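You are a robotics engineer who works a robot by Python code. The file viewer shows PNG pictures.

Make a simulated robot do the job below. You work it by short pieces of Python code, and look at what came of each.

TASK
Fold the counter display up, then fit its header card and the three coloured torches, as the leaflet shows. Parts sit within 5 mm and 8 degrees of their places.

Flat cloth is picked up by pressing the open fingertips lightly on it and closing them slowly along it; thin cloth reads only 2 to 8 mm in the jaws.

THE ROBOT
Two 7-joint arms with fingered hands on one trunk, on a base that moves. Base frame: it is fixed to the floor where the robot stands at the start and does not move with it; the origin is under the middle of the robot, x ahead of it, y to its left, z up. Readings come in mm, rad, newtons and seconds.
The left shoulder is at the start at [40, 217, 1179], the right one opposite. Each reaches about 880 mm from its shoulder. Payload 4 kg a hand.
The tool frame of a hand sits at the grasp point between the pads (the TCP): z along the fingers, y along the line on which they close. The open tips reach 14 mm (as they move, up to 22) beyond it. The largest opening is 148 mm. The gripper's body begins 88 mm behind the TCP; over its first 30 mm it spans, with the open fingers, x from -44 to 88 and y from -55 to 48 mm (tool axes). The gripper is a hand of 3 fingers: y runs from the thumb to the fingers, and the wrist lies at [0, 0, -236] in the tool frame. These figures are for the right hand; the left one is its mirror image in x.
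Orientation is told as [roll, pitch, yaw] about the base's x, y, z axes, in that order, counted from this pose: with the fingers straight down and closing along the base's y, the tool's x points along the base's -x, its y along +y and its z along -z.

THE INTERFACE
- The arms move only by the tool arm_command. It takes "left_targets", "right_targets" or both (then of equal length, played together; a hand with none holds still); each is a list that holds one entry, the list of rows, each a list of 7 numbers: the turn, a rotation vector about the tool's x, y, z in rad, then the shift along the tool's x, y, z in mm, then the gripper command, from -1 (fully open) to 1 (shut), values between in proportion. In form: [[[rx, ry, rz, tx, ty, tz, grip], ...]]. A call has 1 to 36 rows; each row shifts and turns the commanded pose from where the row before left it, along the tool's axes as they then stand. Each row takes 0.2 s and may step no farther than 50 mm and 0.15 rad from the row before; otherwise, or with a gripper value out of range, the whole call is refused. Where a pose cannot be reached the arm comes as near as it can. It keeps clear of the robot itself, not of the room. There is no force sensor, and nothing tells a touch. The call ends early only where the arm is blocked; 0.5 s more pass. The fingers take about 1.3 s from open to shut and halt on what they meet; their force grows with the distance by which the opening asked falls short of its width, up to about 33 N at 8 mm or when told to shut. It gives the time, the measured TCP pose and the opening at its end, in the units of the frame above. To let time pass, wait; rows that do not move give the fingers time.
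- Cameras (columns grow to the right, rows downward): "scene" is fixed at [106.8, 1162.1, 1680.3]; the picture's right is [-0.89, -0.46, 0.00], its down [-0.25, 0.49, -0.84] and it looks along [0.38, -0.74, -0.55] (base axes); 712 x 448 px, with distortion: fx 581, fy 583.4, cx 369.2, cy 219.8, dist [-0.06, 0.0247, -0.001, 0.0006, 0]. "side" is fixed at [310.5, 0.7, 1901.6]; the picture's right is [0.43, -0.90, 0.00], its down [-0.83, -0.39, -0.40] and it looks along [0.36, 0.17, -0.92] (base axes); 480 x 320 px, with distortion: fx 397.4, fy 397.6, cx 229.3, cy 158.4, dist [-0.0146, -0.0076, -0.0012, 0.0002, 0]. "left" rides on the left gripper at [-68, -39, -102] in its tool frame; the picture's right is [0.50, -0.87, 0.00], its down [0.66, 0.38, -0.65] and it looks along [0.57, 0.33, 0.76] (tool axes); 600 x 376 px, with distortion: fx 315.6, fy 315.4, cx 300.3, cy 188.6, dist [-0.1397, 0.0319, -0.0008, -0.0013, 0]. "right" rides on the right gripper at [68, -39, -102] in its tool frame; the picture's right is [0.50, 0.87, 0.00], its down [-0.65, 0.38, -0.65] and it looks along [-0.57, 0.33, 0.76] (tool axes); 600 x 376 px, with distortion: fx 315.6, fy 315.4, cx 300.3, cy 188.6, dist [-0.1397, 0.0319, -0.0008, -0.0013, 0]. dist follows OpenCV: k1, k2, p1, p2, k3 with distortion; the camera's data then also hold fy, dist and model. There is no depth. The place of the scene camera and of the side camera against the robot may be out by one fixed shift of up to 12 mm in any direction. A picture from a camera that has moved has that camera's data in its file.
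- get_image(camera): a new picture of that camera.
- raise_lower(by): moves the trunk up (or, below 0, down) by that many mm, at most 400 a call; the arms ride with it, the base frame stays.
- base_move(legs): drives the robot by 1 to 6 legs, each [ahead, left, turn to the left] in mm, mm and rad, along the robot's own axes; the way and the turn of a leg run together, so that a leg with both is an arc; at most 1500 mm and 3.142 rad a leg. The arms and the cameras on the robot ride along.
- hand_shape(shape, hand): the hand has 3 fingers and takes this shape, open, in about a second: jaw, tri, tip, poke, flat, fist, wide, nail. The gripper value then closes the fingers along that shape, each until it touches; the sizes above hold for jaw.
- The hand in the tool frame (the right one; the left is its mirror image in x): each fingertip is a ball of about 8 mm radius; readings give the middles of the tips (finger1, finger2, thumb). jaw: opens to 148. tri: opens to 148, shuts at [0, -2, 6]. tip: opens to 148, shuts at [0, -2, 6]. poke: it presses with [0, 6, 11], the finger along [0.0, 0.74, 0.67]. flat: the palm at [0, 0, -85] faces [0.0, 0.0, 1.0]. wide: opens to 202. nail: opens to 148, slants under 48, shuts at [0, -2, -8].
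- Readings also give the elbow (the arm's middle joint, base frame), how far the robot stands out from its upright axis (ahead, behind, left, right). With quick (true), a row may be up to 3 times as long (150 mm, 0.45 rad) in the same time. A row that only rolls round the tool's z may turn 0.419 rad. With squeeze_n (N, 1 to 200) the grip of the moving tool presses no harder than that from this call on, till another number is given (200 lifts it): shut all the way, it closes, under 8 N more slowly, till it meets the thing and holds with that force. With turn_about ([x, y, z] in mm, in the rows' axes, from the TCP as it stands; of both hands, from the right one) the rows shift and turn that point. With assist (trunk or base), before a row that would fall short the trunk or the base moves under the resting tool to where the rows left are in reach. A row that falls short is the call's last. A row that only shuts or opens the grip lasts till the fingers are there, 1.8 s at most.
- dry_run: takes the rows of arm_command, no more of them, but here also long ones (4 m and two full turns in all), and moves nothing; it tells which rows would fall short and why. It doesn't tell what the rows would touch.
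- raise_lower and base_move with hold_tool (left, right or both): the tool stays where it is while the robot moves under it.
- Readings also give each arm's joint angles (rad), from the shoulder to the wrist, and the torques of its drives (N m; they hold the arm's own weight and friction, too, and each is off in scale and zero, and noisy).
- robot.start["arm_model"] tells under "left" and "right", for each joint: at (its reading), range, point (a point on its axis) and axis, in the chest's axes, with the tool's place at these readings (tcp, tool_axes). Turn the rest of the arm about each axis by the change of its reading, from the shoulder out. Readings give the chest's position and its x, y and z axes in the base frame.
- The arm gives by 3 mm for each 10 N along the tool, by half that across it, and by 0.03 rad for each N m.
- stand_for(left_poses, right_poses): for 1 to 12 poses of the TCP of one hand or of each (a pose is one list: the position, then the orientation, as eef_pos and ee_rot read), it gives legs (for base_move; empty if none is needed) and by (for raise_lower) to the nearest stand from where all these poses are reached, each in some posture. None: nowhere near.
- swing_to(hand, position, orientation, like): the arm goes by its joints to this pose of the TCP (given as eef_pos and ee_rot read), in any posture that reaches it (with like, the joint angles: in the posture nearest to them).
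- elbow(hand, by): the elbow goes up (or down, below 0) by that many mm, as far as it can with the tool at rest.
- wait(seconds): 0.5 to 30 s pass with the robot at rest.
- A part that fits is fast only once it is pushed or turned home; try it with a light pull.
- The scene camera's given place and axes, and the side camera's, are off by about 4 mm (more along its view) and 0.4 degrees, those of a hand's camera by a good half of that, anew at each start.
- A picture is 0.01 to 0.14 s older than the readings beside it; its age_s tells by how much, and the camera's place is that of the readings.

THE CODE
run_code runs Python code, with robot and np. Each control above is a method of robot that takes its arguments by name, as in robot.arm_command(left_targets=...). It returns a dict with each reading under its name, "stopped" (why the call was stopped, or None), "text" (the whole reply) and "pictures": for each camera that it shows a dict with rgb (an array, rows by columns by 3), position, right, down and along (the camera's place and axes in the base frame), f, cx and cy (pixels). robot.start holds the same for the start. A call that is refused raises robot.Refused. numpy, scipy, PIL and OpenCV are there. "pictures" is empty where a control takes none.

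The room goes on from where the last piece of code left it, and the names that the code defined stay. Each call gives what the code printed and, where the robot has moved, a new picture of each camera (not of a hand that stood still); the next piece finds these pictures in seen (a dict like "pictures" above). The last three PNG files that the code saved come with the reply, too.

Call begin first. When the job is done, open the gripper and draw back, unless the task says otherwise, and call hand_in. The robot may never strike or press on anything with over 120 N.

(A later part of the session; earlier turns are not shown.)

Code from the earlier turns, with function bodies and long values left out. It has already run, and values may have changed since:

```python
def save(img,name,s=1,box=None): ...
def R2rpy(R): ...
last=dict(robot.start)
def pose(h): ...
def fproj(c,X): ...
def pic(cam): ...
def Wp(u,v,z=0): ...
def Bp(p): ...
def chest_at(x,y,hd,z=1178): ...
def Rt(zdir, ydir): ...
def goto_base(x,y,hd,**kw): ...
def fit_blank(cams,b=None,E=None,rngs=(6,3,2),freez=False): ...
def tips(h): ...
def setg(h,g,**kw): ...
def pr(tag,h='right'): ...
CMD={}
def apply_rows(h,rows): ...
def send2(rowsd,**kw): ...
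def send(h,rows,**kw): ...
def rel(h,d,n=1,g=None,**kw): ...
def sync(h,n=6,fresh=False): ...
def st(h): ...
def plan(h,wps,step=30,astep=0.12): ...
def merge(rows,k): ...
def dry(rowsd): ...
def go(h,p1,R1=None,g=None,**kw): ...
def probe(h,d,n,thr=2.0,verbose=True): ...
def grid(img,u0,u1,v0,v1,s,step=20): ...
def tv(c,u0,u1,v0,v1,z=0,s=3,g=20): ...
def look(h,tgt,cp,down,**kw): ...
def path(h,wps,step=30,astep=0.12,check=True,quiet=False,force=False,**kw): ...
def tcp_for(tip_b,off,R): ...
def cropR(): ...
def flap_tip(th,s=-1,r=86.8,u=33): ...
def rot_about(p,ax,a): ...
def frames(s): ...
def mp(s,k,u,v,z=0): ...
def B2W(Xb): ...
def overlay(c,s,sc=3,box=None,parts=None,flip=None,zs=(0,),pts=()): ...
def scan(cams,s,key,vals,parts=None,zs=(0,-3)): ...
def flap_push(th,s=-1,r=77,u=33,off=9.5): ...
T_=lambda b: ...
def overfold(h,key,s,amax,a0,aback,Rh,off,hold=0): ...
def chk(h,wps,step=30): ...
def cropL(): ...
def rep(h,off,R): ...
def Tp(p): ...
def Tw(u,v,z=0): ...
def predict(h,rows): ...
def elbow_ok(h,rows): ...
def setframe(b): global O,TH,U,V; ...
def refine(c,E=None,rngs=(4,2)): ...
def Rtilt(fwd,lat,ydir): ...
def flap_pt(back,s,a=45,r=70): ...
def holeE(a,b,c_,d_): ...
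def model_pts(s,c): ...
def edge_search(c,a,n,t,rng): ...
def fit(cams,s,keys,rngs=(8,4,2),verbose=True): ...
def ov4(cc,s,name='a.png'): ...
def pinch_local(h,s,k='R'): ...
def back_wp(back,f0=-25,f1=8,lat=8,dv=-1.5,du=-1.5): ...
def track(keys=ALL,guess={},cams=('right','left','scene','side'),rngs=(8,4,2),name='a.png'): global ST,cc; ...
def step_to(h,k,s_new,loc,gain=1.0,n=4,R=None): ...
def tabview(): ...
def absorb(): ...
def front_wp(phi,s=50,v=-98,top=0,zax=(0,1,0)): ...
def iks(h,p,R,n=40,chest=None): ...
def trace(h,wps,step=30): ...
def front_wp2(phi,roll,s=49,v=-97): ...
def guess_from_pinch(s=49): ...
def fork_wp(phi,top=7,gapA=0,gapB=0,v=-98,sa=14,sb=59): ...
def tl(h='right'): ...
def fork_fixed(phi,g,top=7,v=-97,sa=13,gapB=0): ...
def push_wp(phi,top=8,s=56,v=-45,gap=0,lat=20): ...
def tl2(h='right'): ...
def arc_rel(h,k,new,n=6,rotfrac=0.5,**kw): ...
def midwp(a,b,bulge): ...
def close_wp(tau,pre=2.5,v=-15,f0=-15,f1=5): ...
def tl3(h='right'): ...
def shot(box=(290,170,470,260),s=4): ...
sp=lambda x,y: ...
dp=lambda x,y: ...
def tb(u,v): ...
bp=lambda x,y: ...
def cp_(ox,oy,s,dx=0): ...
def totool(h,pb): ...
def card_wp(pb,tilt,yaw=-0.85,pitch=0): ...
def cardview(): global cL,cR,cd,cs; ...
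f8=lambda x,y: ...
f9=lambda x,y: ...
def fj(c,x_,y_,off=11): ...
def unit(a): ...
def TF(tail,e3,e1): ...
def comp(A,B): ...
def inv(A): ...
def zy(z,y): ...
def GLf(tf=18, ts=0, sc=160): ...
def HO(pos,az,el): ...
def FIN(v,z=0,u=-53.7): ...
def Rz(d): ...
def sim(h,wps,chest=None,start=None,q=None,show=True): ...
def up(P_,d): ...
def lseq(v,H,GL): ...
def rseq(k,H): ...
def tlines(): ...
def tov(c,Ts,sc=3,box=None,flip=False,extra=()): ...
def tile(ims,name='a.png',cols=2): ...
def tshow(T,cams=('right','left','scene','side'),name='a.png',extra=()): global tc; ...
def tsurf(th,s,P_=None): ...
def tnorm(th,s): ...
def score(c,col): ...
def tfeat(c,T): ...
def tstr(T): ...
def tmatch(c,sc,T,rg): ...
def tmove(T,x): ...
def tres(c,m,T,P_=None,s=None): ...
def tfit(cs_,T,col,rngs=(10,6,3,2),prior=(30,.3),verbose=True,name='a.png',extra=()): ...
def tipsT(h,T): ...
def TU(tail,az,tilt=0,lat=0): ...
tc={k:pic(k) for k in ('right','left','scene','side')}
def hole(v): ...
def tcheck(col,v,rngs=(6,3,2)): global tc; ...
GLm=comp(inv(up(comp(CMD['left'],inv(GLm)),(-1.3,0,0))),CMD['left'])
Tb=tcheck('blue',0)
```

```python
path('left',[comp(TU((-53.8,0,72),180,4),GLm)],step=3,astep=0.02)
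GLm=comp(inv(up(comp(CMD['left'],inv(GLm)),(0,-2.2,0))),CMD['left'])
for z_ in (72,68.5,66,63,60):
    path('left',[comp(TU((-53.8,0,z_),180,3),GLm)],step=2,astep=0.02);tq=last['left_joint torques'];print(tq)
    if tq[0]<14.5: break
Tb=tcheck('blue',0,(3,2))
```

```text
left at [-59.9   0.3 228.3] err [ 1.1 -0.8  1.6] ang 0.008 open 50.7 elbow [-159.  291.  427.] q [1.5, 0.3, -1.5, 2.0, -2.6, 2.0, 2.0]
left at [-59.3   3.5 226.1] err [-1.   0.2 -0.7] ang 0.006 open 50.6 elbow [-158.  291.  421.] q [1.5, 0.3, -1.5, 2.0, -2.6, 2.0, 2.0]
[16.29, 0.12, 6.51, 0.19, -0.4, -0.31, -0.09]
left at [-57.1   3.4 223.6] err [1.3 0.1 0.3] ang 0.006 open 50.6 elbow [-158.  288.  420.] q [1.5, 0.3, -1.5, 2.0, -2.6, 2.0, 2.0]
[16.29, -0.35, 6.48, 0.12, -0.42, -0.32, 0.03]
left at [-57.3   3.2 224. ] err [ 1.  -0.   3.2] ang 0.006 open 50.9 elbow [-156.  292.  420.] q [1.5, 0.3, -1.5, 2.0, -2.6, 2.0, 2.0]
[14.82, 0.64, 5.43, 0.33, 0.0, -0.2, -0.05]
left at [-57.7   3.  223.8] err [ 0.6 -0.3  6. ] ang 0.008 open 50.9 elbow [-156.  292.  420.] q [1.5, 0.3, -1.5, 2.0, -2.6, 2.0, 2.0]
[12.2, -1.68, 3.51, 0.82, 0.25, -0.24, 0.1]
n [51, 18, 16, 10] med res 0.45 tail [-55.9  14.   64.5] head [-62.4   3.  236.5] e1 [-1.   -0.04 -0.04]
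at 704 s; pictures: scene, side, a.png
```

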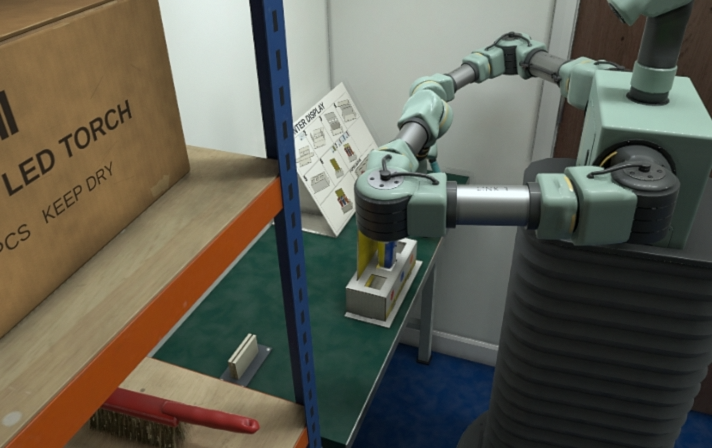

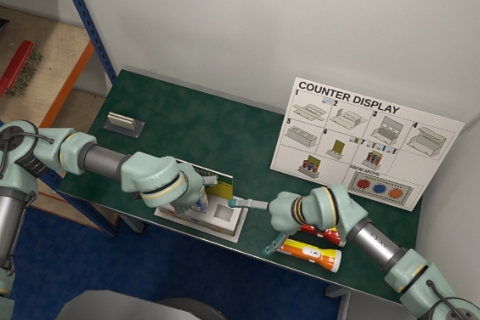

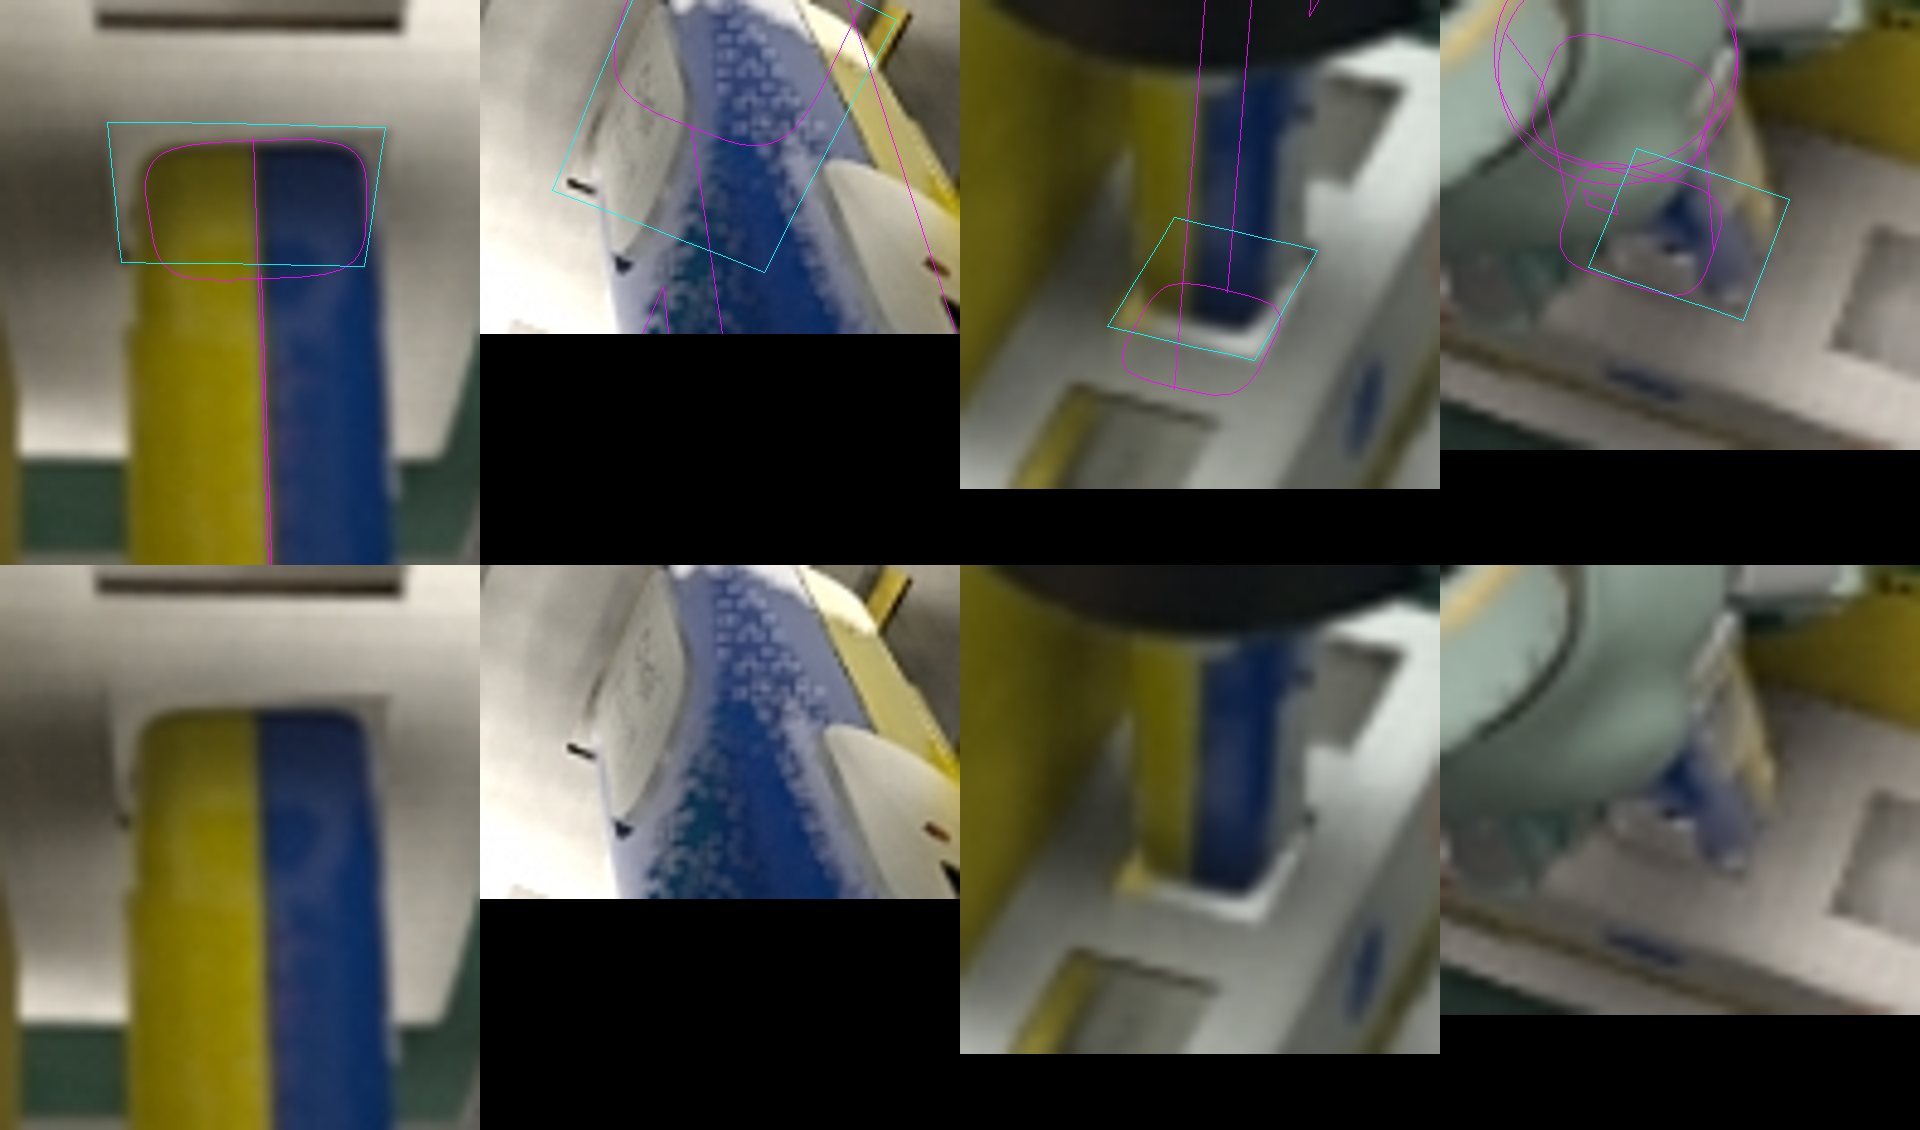

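```python
path('left',[comp(TU((-53.8,0,71),180,3),GLm)],step=3,astep=0.02);print(last['left_joint torques'],last['left_fingertips'])
tc={k:pic(k) for k in ('right','left','scene','side')}
tile([tv(c,-15,-95,45,-45,z=69.3,s=10,g=5) for c in tc.values()])
for c in tc.values(): print(c['name'],Bp(c['position']).round())
```

```text
left at [-59.2   1.5 225.3] err [-0.9 -1.8 -0.5] ang 0.007 open 50.8 elbow [-159.  292.  421.] q [1.5, 0.3, -1.5, 2.0, -2.6, 2.0, 2.0]
[17.22, 0.66, 6.73, 0.31, -0.34, -0.31, 0.02] [[-27.3, 14.6, 3.7], [27.2, 15.2, 5.1], [0.3, -31.1, 4.6]]
right [ -51. -290.  207.]
left [-126.   74.  307.]
scene [-401.  992.  876.]
side [-328. -181. 1099.]
at 705 s; pictures: scene, side, a.png
```

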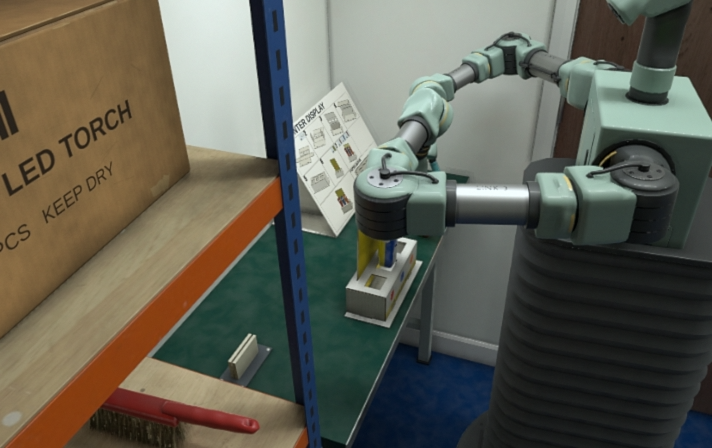

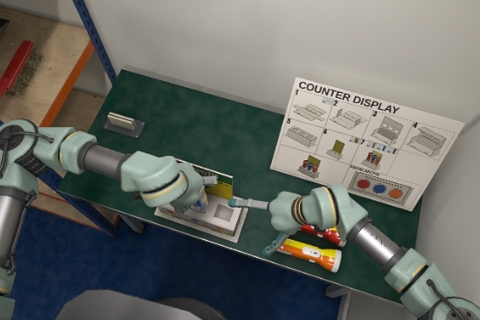

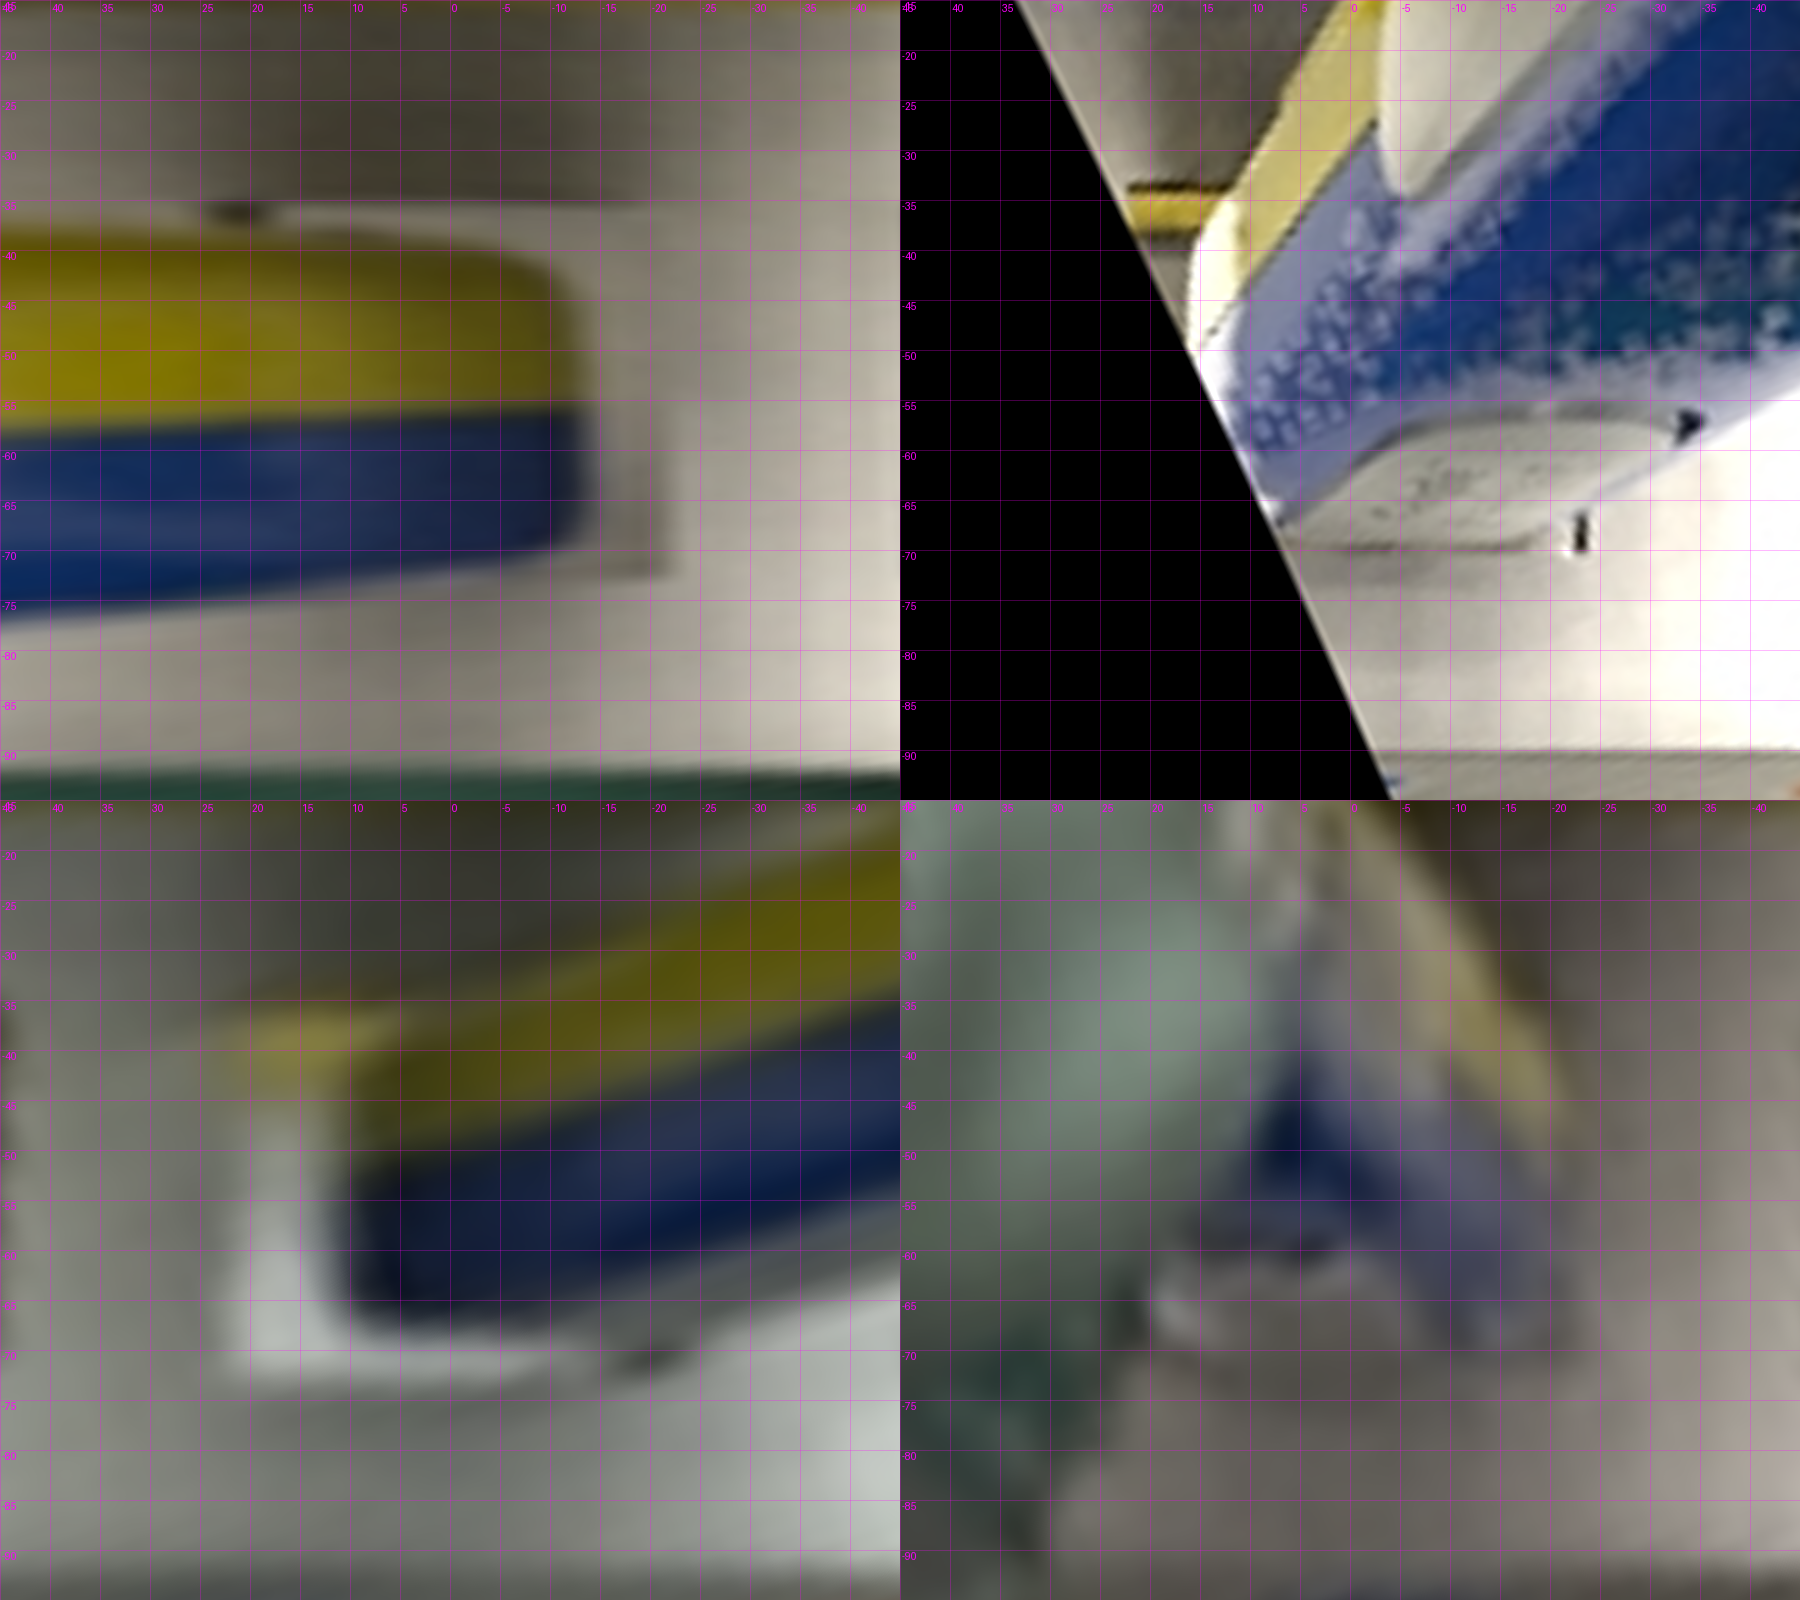

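```python
def setT(T):
    global GLm;GLm=comp(inv(T),CMD['left'])
setT(TU((-54.7,-2.6,72),178,2.5))
path('left',[comp(TU((-53.8,0,73),180,2.5),GLm)],step=1.5,astep=0.02)
def topmap(v,name='a.png'):
    global tc
    tc={k:pic(k) for k in ('right','left','scene','side')}
    tile([tv(c,-20,-90,v+40,v-40,z=69.3,s=10,g=5) for c in tc.values()],name)
topmap(0,'b.png')
for z_ in (70,68,66,63,60):
    path('left',[comp(TU((-53.8,0,z_),180,2.5),GLm)],step=2,astep=0.02);tq=last['left_joint torques'];print(tq)
    if tq[0]<15: break
topmap(0)
```

```text
left at [-58.8   6.3 226. ] err [-1.1  0.3 -0.8] ang 0.006 open 50.8 elbow [-160.  294.  424.] q [1.5, 0.3, -1.5, 2.0, -2.6, 2.0, 2.0]
left at [-58.9   4.7 224.9] err [-1.3 -1.3  1.1] ang 0.006 open 50.8 elbow [-161.  292.  422.] q [1.5, 0.3, -1.5, 2.0, -2.6, 2.0, 2.0]
[16.52, 0.44, 6.71, 0.51, -0.36, -0.34, 0.08]
left at [-59.4   5.2 221.3] err [-1.8 -0.8 -0.5] ang 0.006 open 50.8 elbow [-157.  292.  420.] q [1.5, 0.3, -1.5, 2.0, -2.6, 2.0, 2.0]
[16.43, 0.48, 6.44, 0.67, -0.4, -0.22, 0.04]
left at [-57.3   4.3 220.8] err [ 0.4 -1.6  1. ] ang 0.006 open 50.8 elbow [-157.  292.  418.] q [1.5, 0.3, -1.5, 2.0, -2.6, 2.0, 2.0]
[16.49, -0.32, 6.58, 0.08, -0.36, -0.32, 0.06]
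left at [-58.3   5.6 217.5] err [-0.7 -0.4  0.7] ang 0.006 open 50.8 elbow [-159.  290.  417.] q [1.5, 0.3, -1.5, 2.0, -2.6, 2.0, 2.0]
[16.44, 0.43, 6.51, 1.02, -0.36, -0.25, 0.11]
left at [-57.8   5.2 213.3] err [-0.2 -0.8 -0.5] ang 0.006 open 50.8 elbow [-159.  291.  416.] q [1.5, 0.3, -1.5, 2.0, -2.6, 2.0, 2.0]
[16.69, -0.28, 6.79, 0.82, -0.38, -0.3, 0.02]
at 709 s; pictures: scene, left, side, b.png, a.png
```

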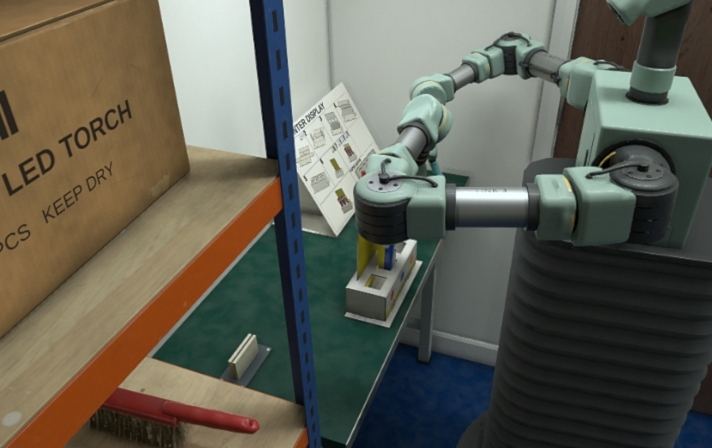

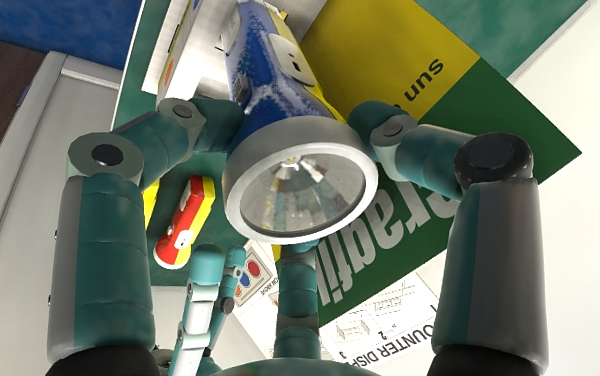

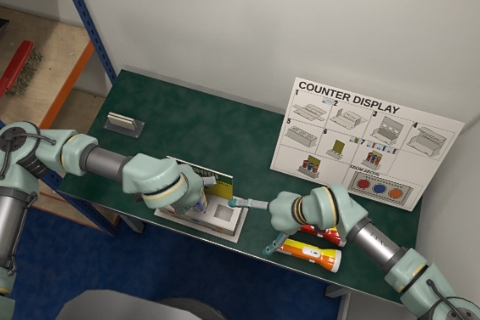

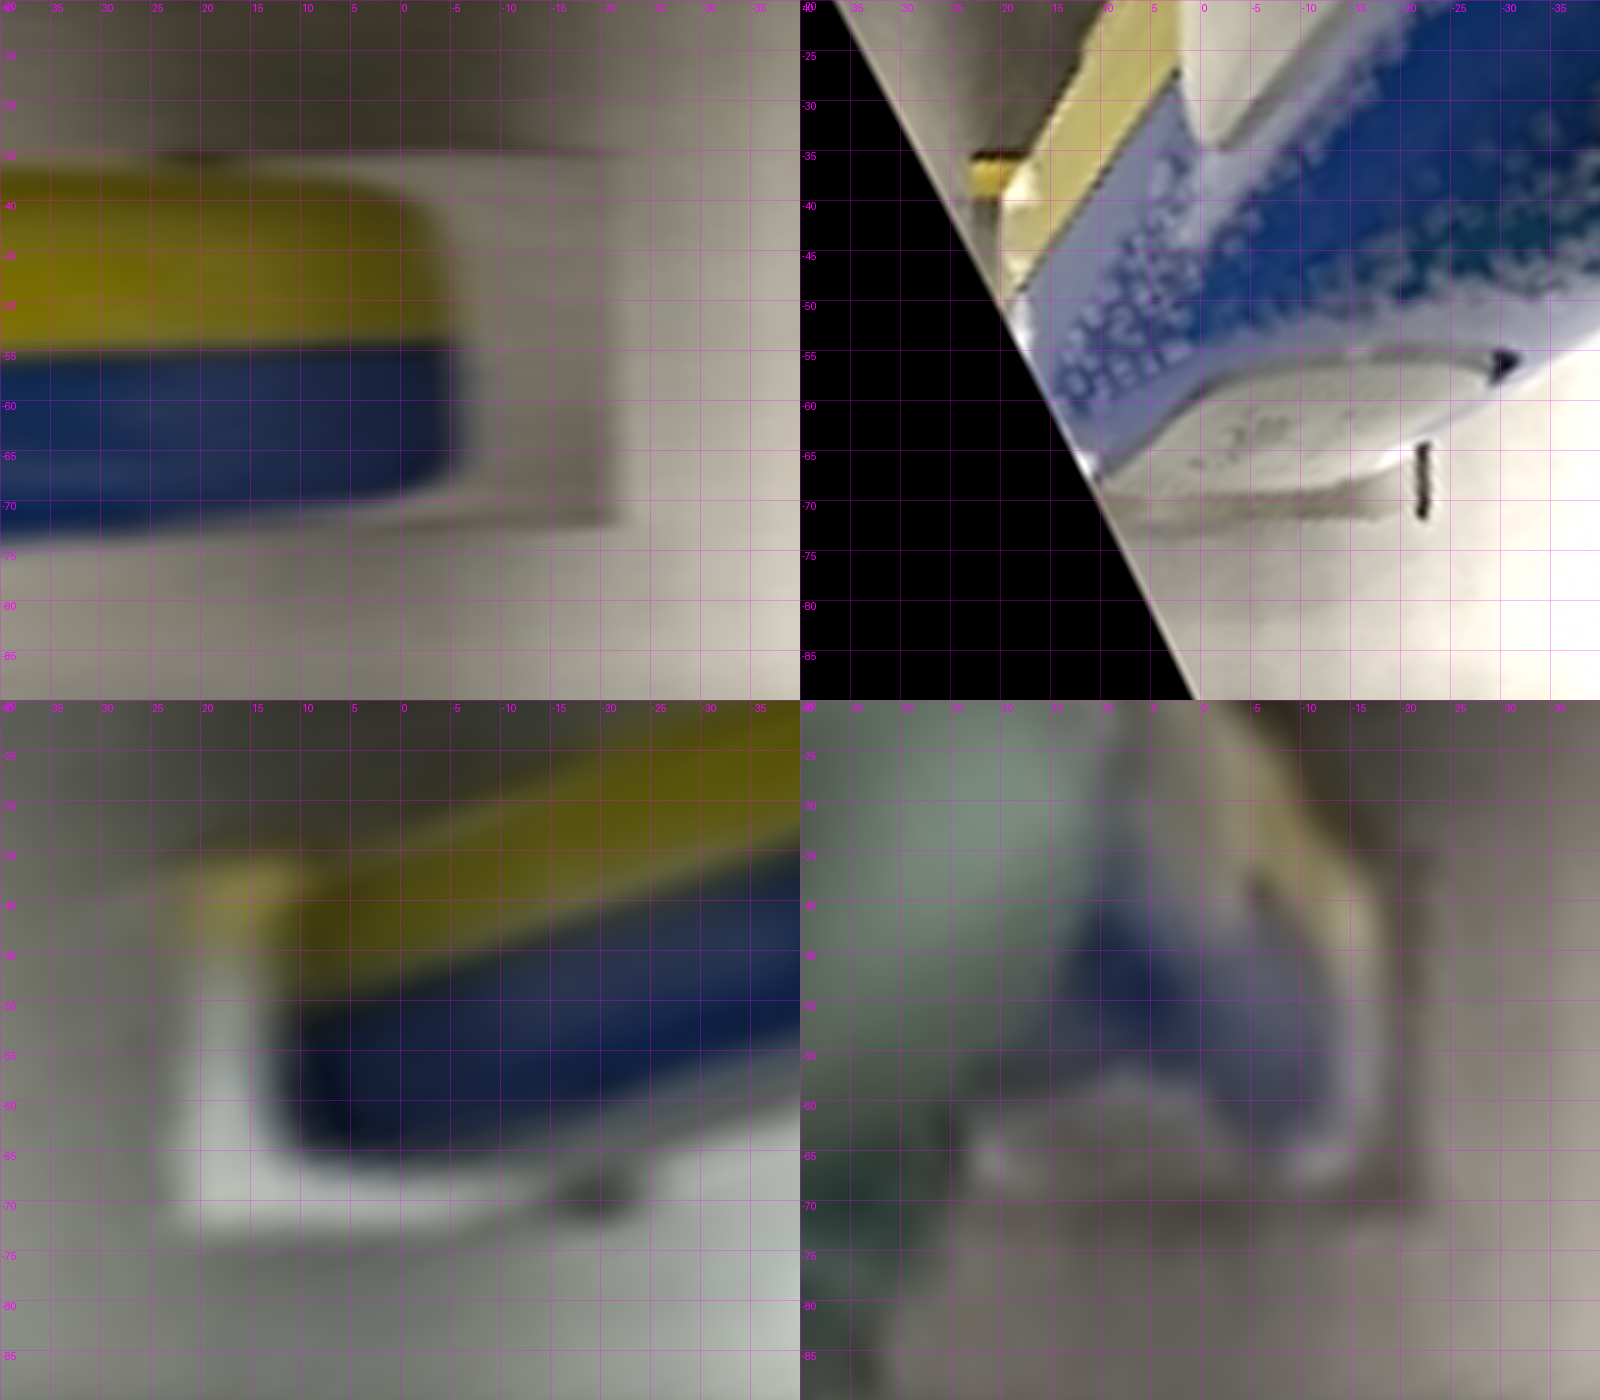

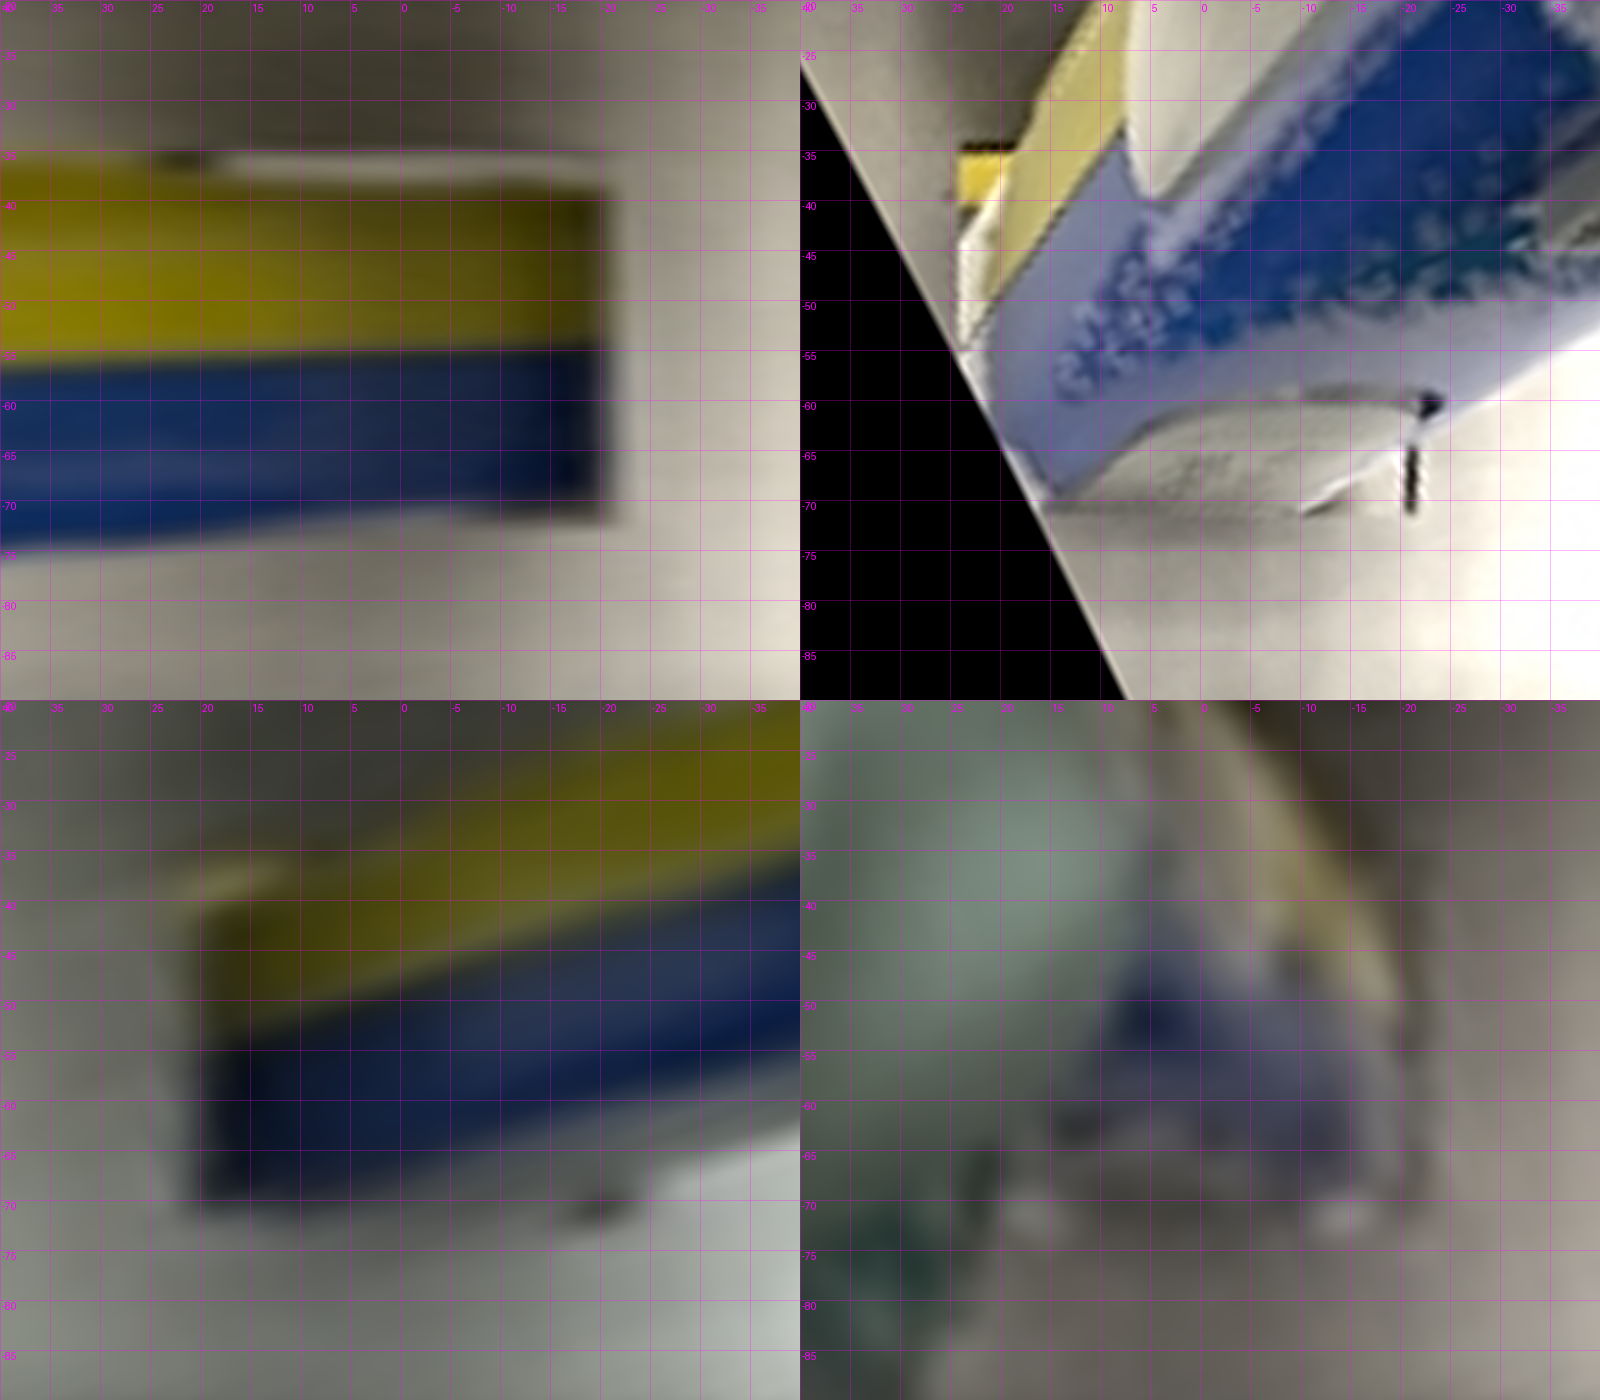

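```python
setT(TU((-53.9,0.3,60),180,2.3,1.8))
def TH_(v,z,tilt=0,lat=0,az=180): return TU((-53.8+(68-z)*np.tan(np.radians(tilt)),v-(68-z)*np.tan(np.radians(lat)),z),az,tilt,lat)
for w in [(52,2,1),(42,2,0),(30,1.5,0),(15,1,0)]:
    path('left',[comp(TH_(0,*w),GLm)],step=3,astep=0.02);tq=last['left_joint torques'];print(tq)
    if tq[0]<14.5: break
topmap(0,'b.png')
Tb=tfit(list(tc.values()),comp(CMD['left'],inv(GLm)),'blue',rngs=(6,3,2),prior=(3,.05))
```

```text
left at [-56.6   2.9 208.3] err [-0.5 -0.4  2.4] ang 0.005 open 50.3 elbow [-159.  286.  417.] q [1.5, 0.3, -1.5, 2.0, -2.6, 2.0, 2.0]
[17.38, 0.54, 6.86, 0.8, -0.35, -0.16, -0.01]
left at [-55.8  -1.3 195.7] err [ 0.  -2.2 -0.3] ang 0.007 open 50.3 elbow [-156.  281.  418.] q [1.5, 0.3, -1.6, 2.0, -2.6, 1.9, 2.1]
[16.89, 0.03, 6.79, 0.85, -0.31, -0.31, 0.04]
left at [-52.9  -0.3 184.1] err [ 1.4 -1.2  0.1] ang 0.003 open 50.3 elbow [-156.  280.  412.] q [1.5, 0.3, -1.6, 1.9, -2.6, 1.9, 2.1]
[16.52, -0.18, 6.95, 0.14, -0.33, -0.32, -0.03]
left at [-54.9  -0.2 171. ] err [-1.8 -1.1  2. ] ang 0.005 open 50.5 elbow [-156.  281.  401.] q [1.5, 0.3, -1.6, 1.9, -2.6, 1.9, 2.1]
[16.57, -0.29, 7.14, 0.57, -0.3, -0.22, -0.04]
n [63, 39, 31, 6] med res 0.59 tail [-52.7   5.2  15.5] head [-57.1   1.3 187.9] e1 [-1.   -0.02 -0.03]
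at 716 s; pictures: scene, left, side, b.png, a.png
```

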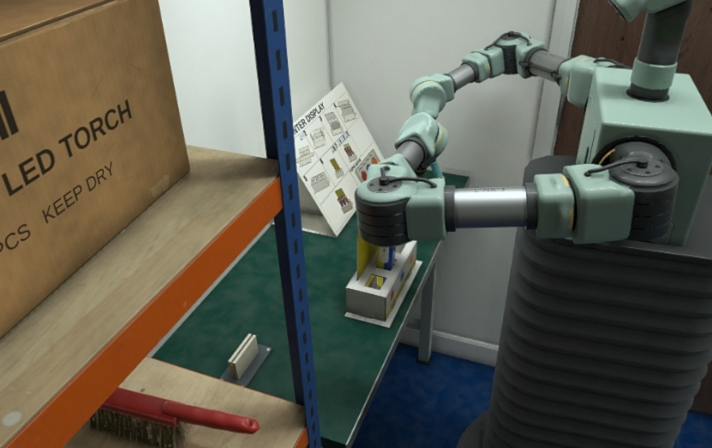

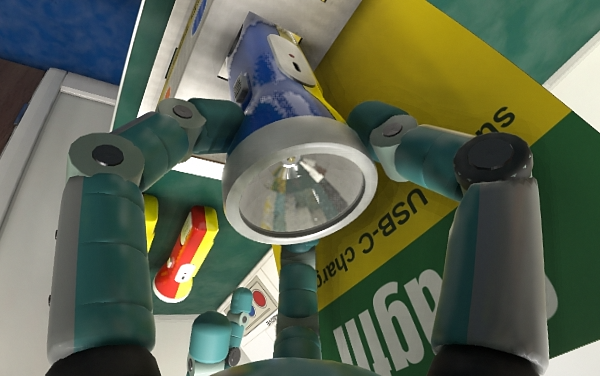

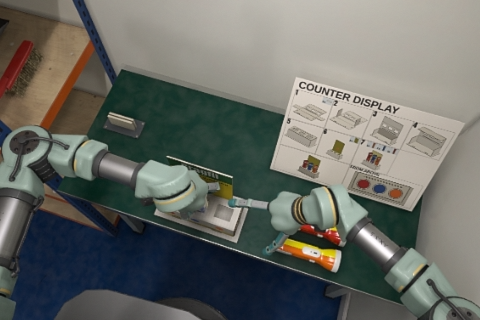

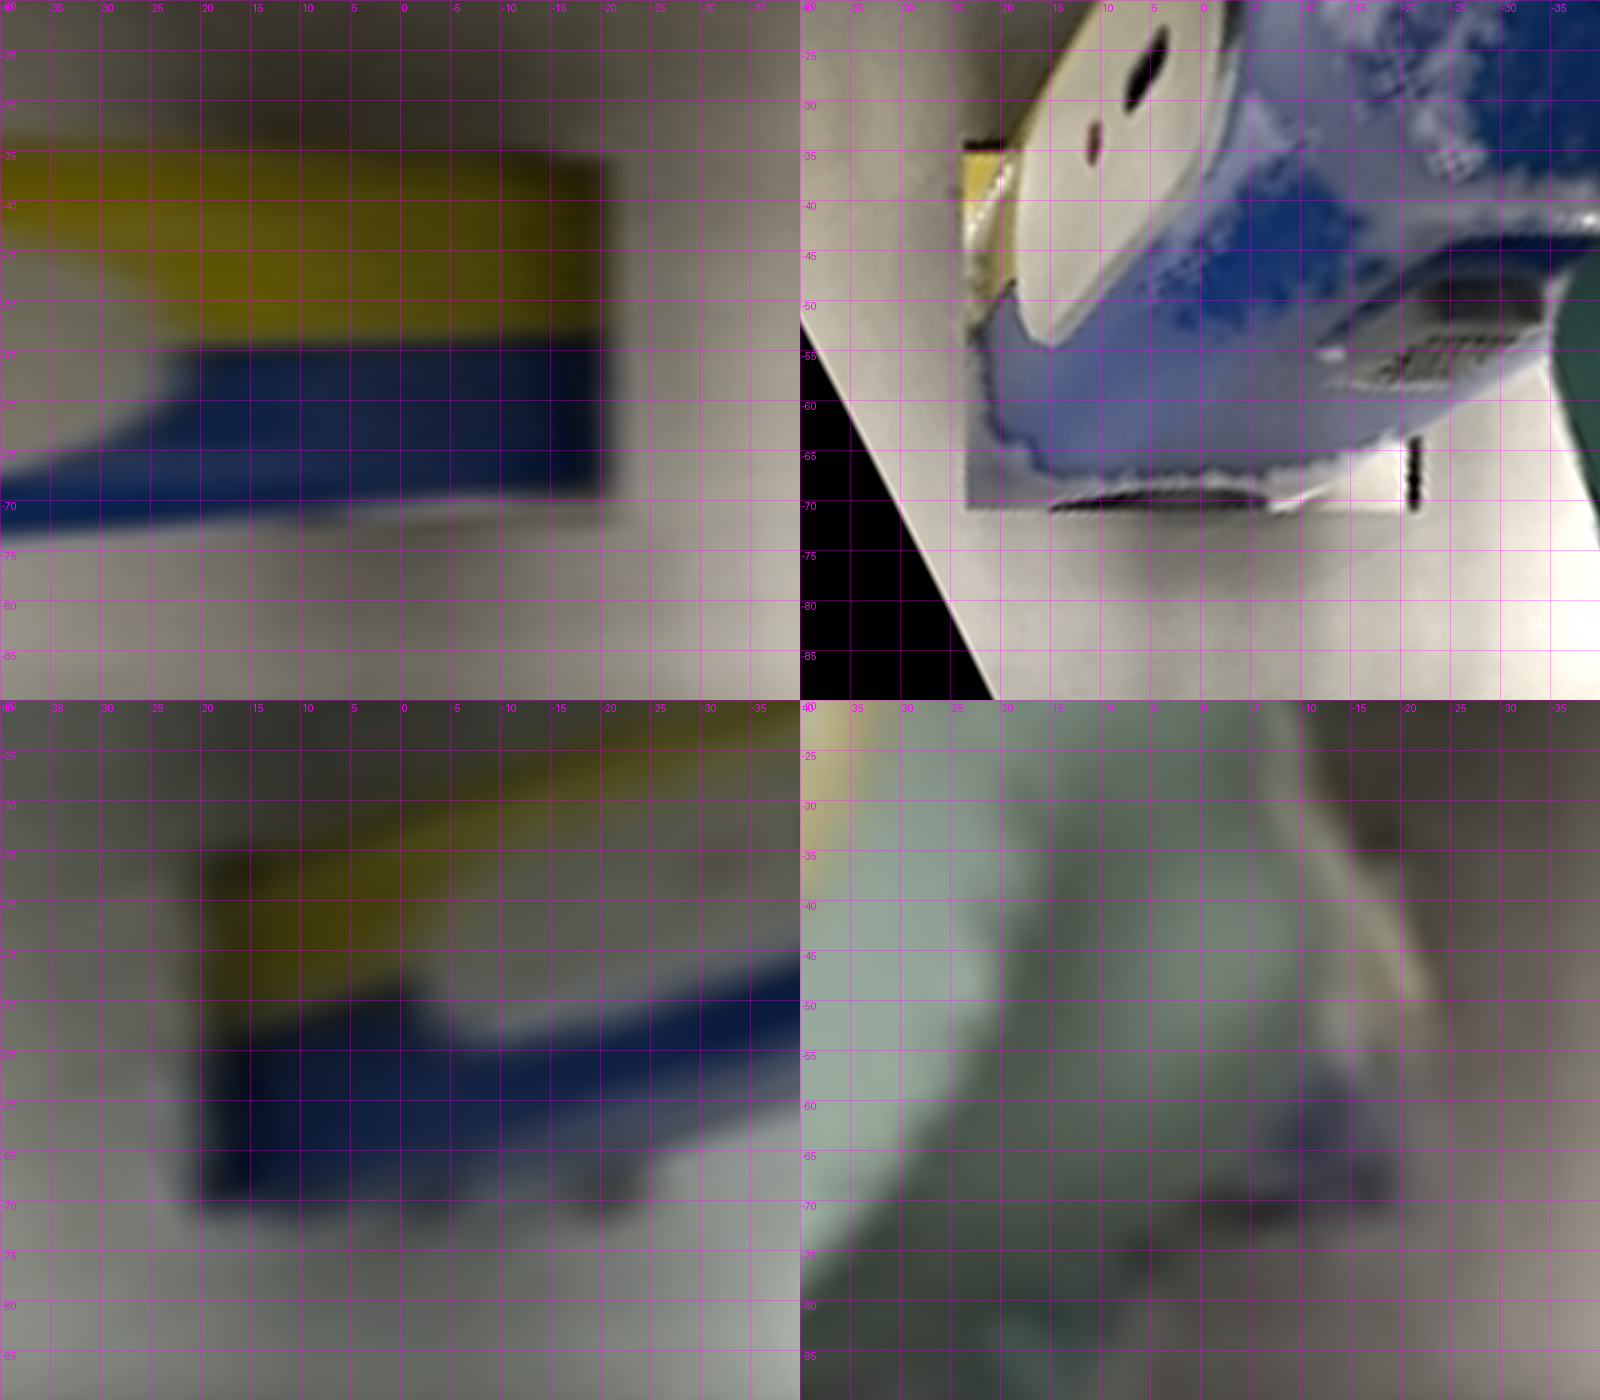

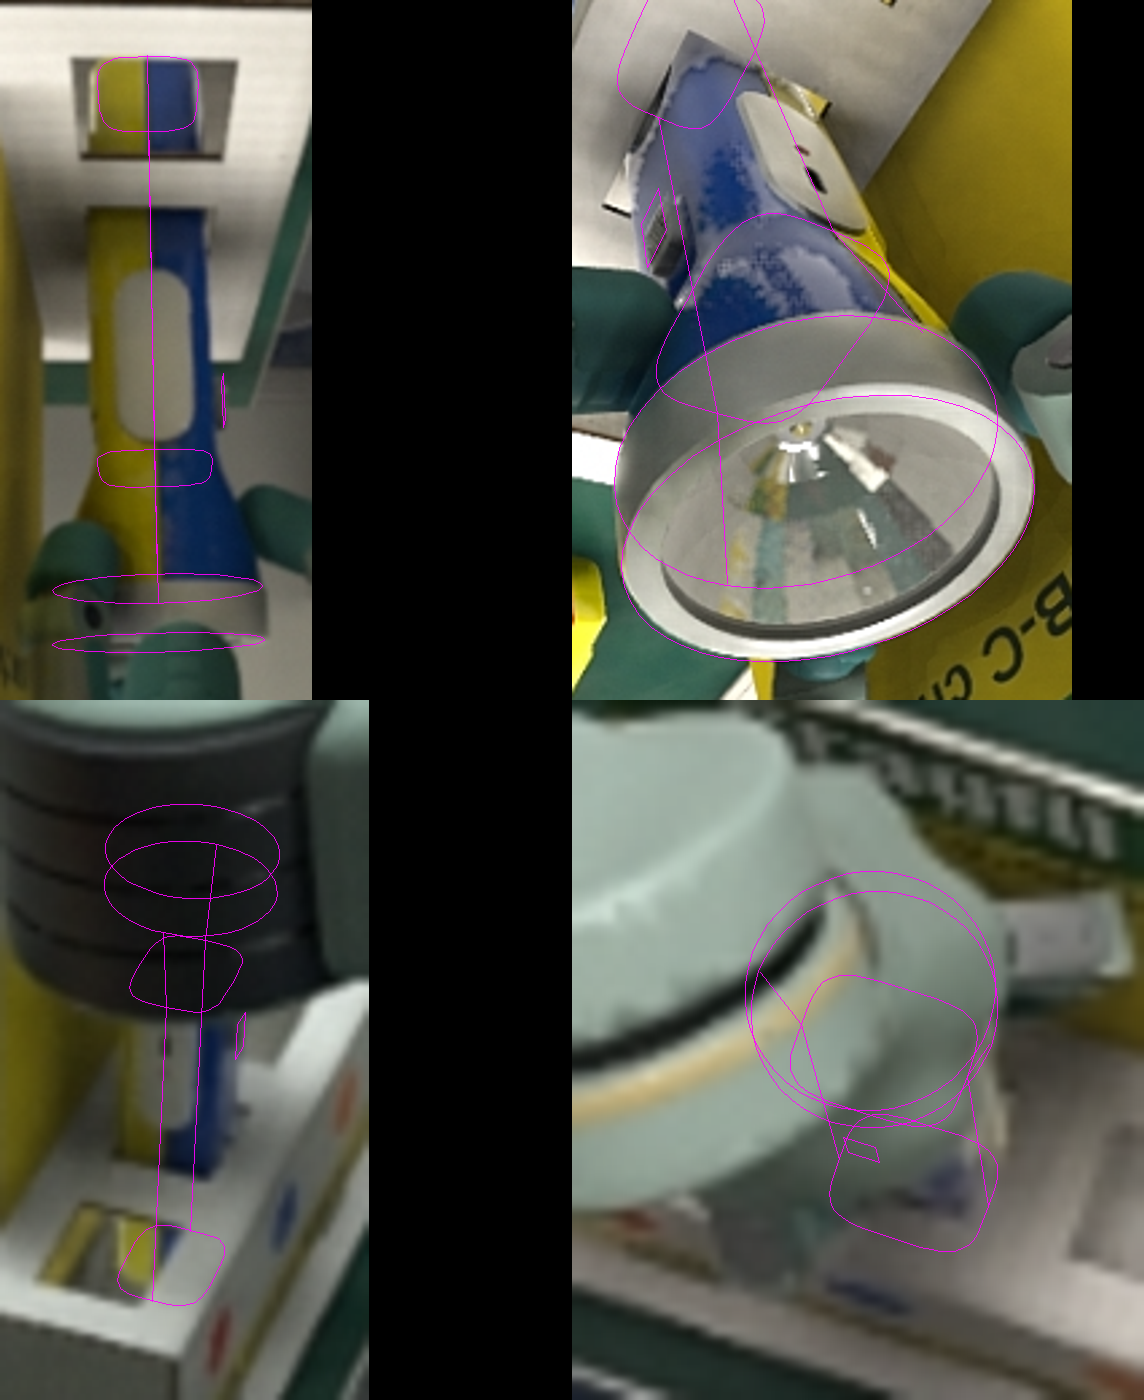

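```python
def seat(v,z0,tilt=0.8):
    for z_ in np.arange(z0,-9,-2.):
        path('left',[comp(TH_(v,z_,tilt),GLm)],step=3,astep=0.02,quiet=True,check=False);tq=last['left_joint torques'];print(z_,Bp(pose('left')[0]).round(1),tq)
        if tq[0]<14.3: break
path('left',[comp(TH_(0,7,0.8),GLm)],step=3,astep=0.02)
seat(0,5)
cR=pic('right');cL=pic('left');save(cR['rgb'],'a.png',4,(200,30,400,376))
```

```text
left at [-54.4  -1.7 161.8] err [-1.8 -2.6  0.8] ang 0.005 open 50.5 elbow [-158.  281.  395.] q [1.5, 0.3, -1.6, 1.9, -2.6, 1.9, 2.1]
5.0 [-55.    0.4 159.3] [16.56, 0.38, 6.46, 1.01, -0.35, -0.2, 0.01]
3.0 [-53.5  -1.3 158.2] [16.34, -0.83, 6.85, 0.99, -0.3, -0.2, 0.0]
1.0 [-54.2  -0.3 156.8] [16.88, -0.21, 7.28, 0.99, -0.34, -0.27, 0.0]
-1.0 [-55.   -0.2 154.9] [15.76, 0.33, 5.6, 1.09, -0.06, -0.03, 0.0]
-3.0 [-53.9  -0.1 154.3] [14.52, -0.36, 5.02, 0.8, 0.09, -0.06, 0.02]
-5.0 [-52.1  -1.1 154. ] [13.04, -0.63, 4.26, 0.6, 0.13, -0.02, -0.04]
at 722 s; pictures: scene, left, side, a.png
```

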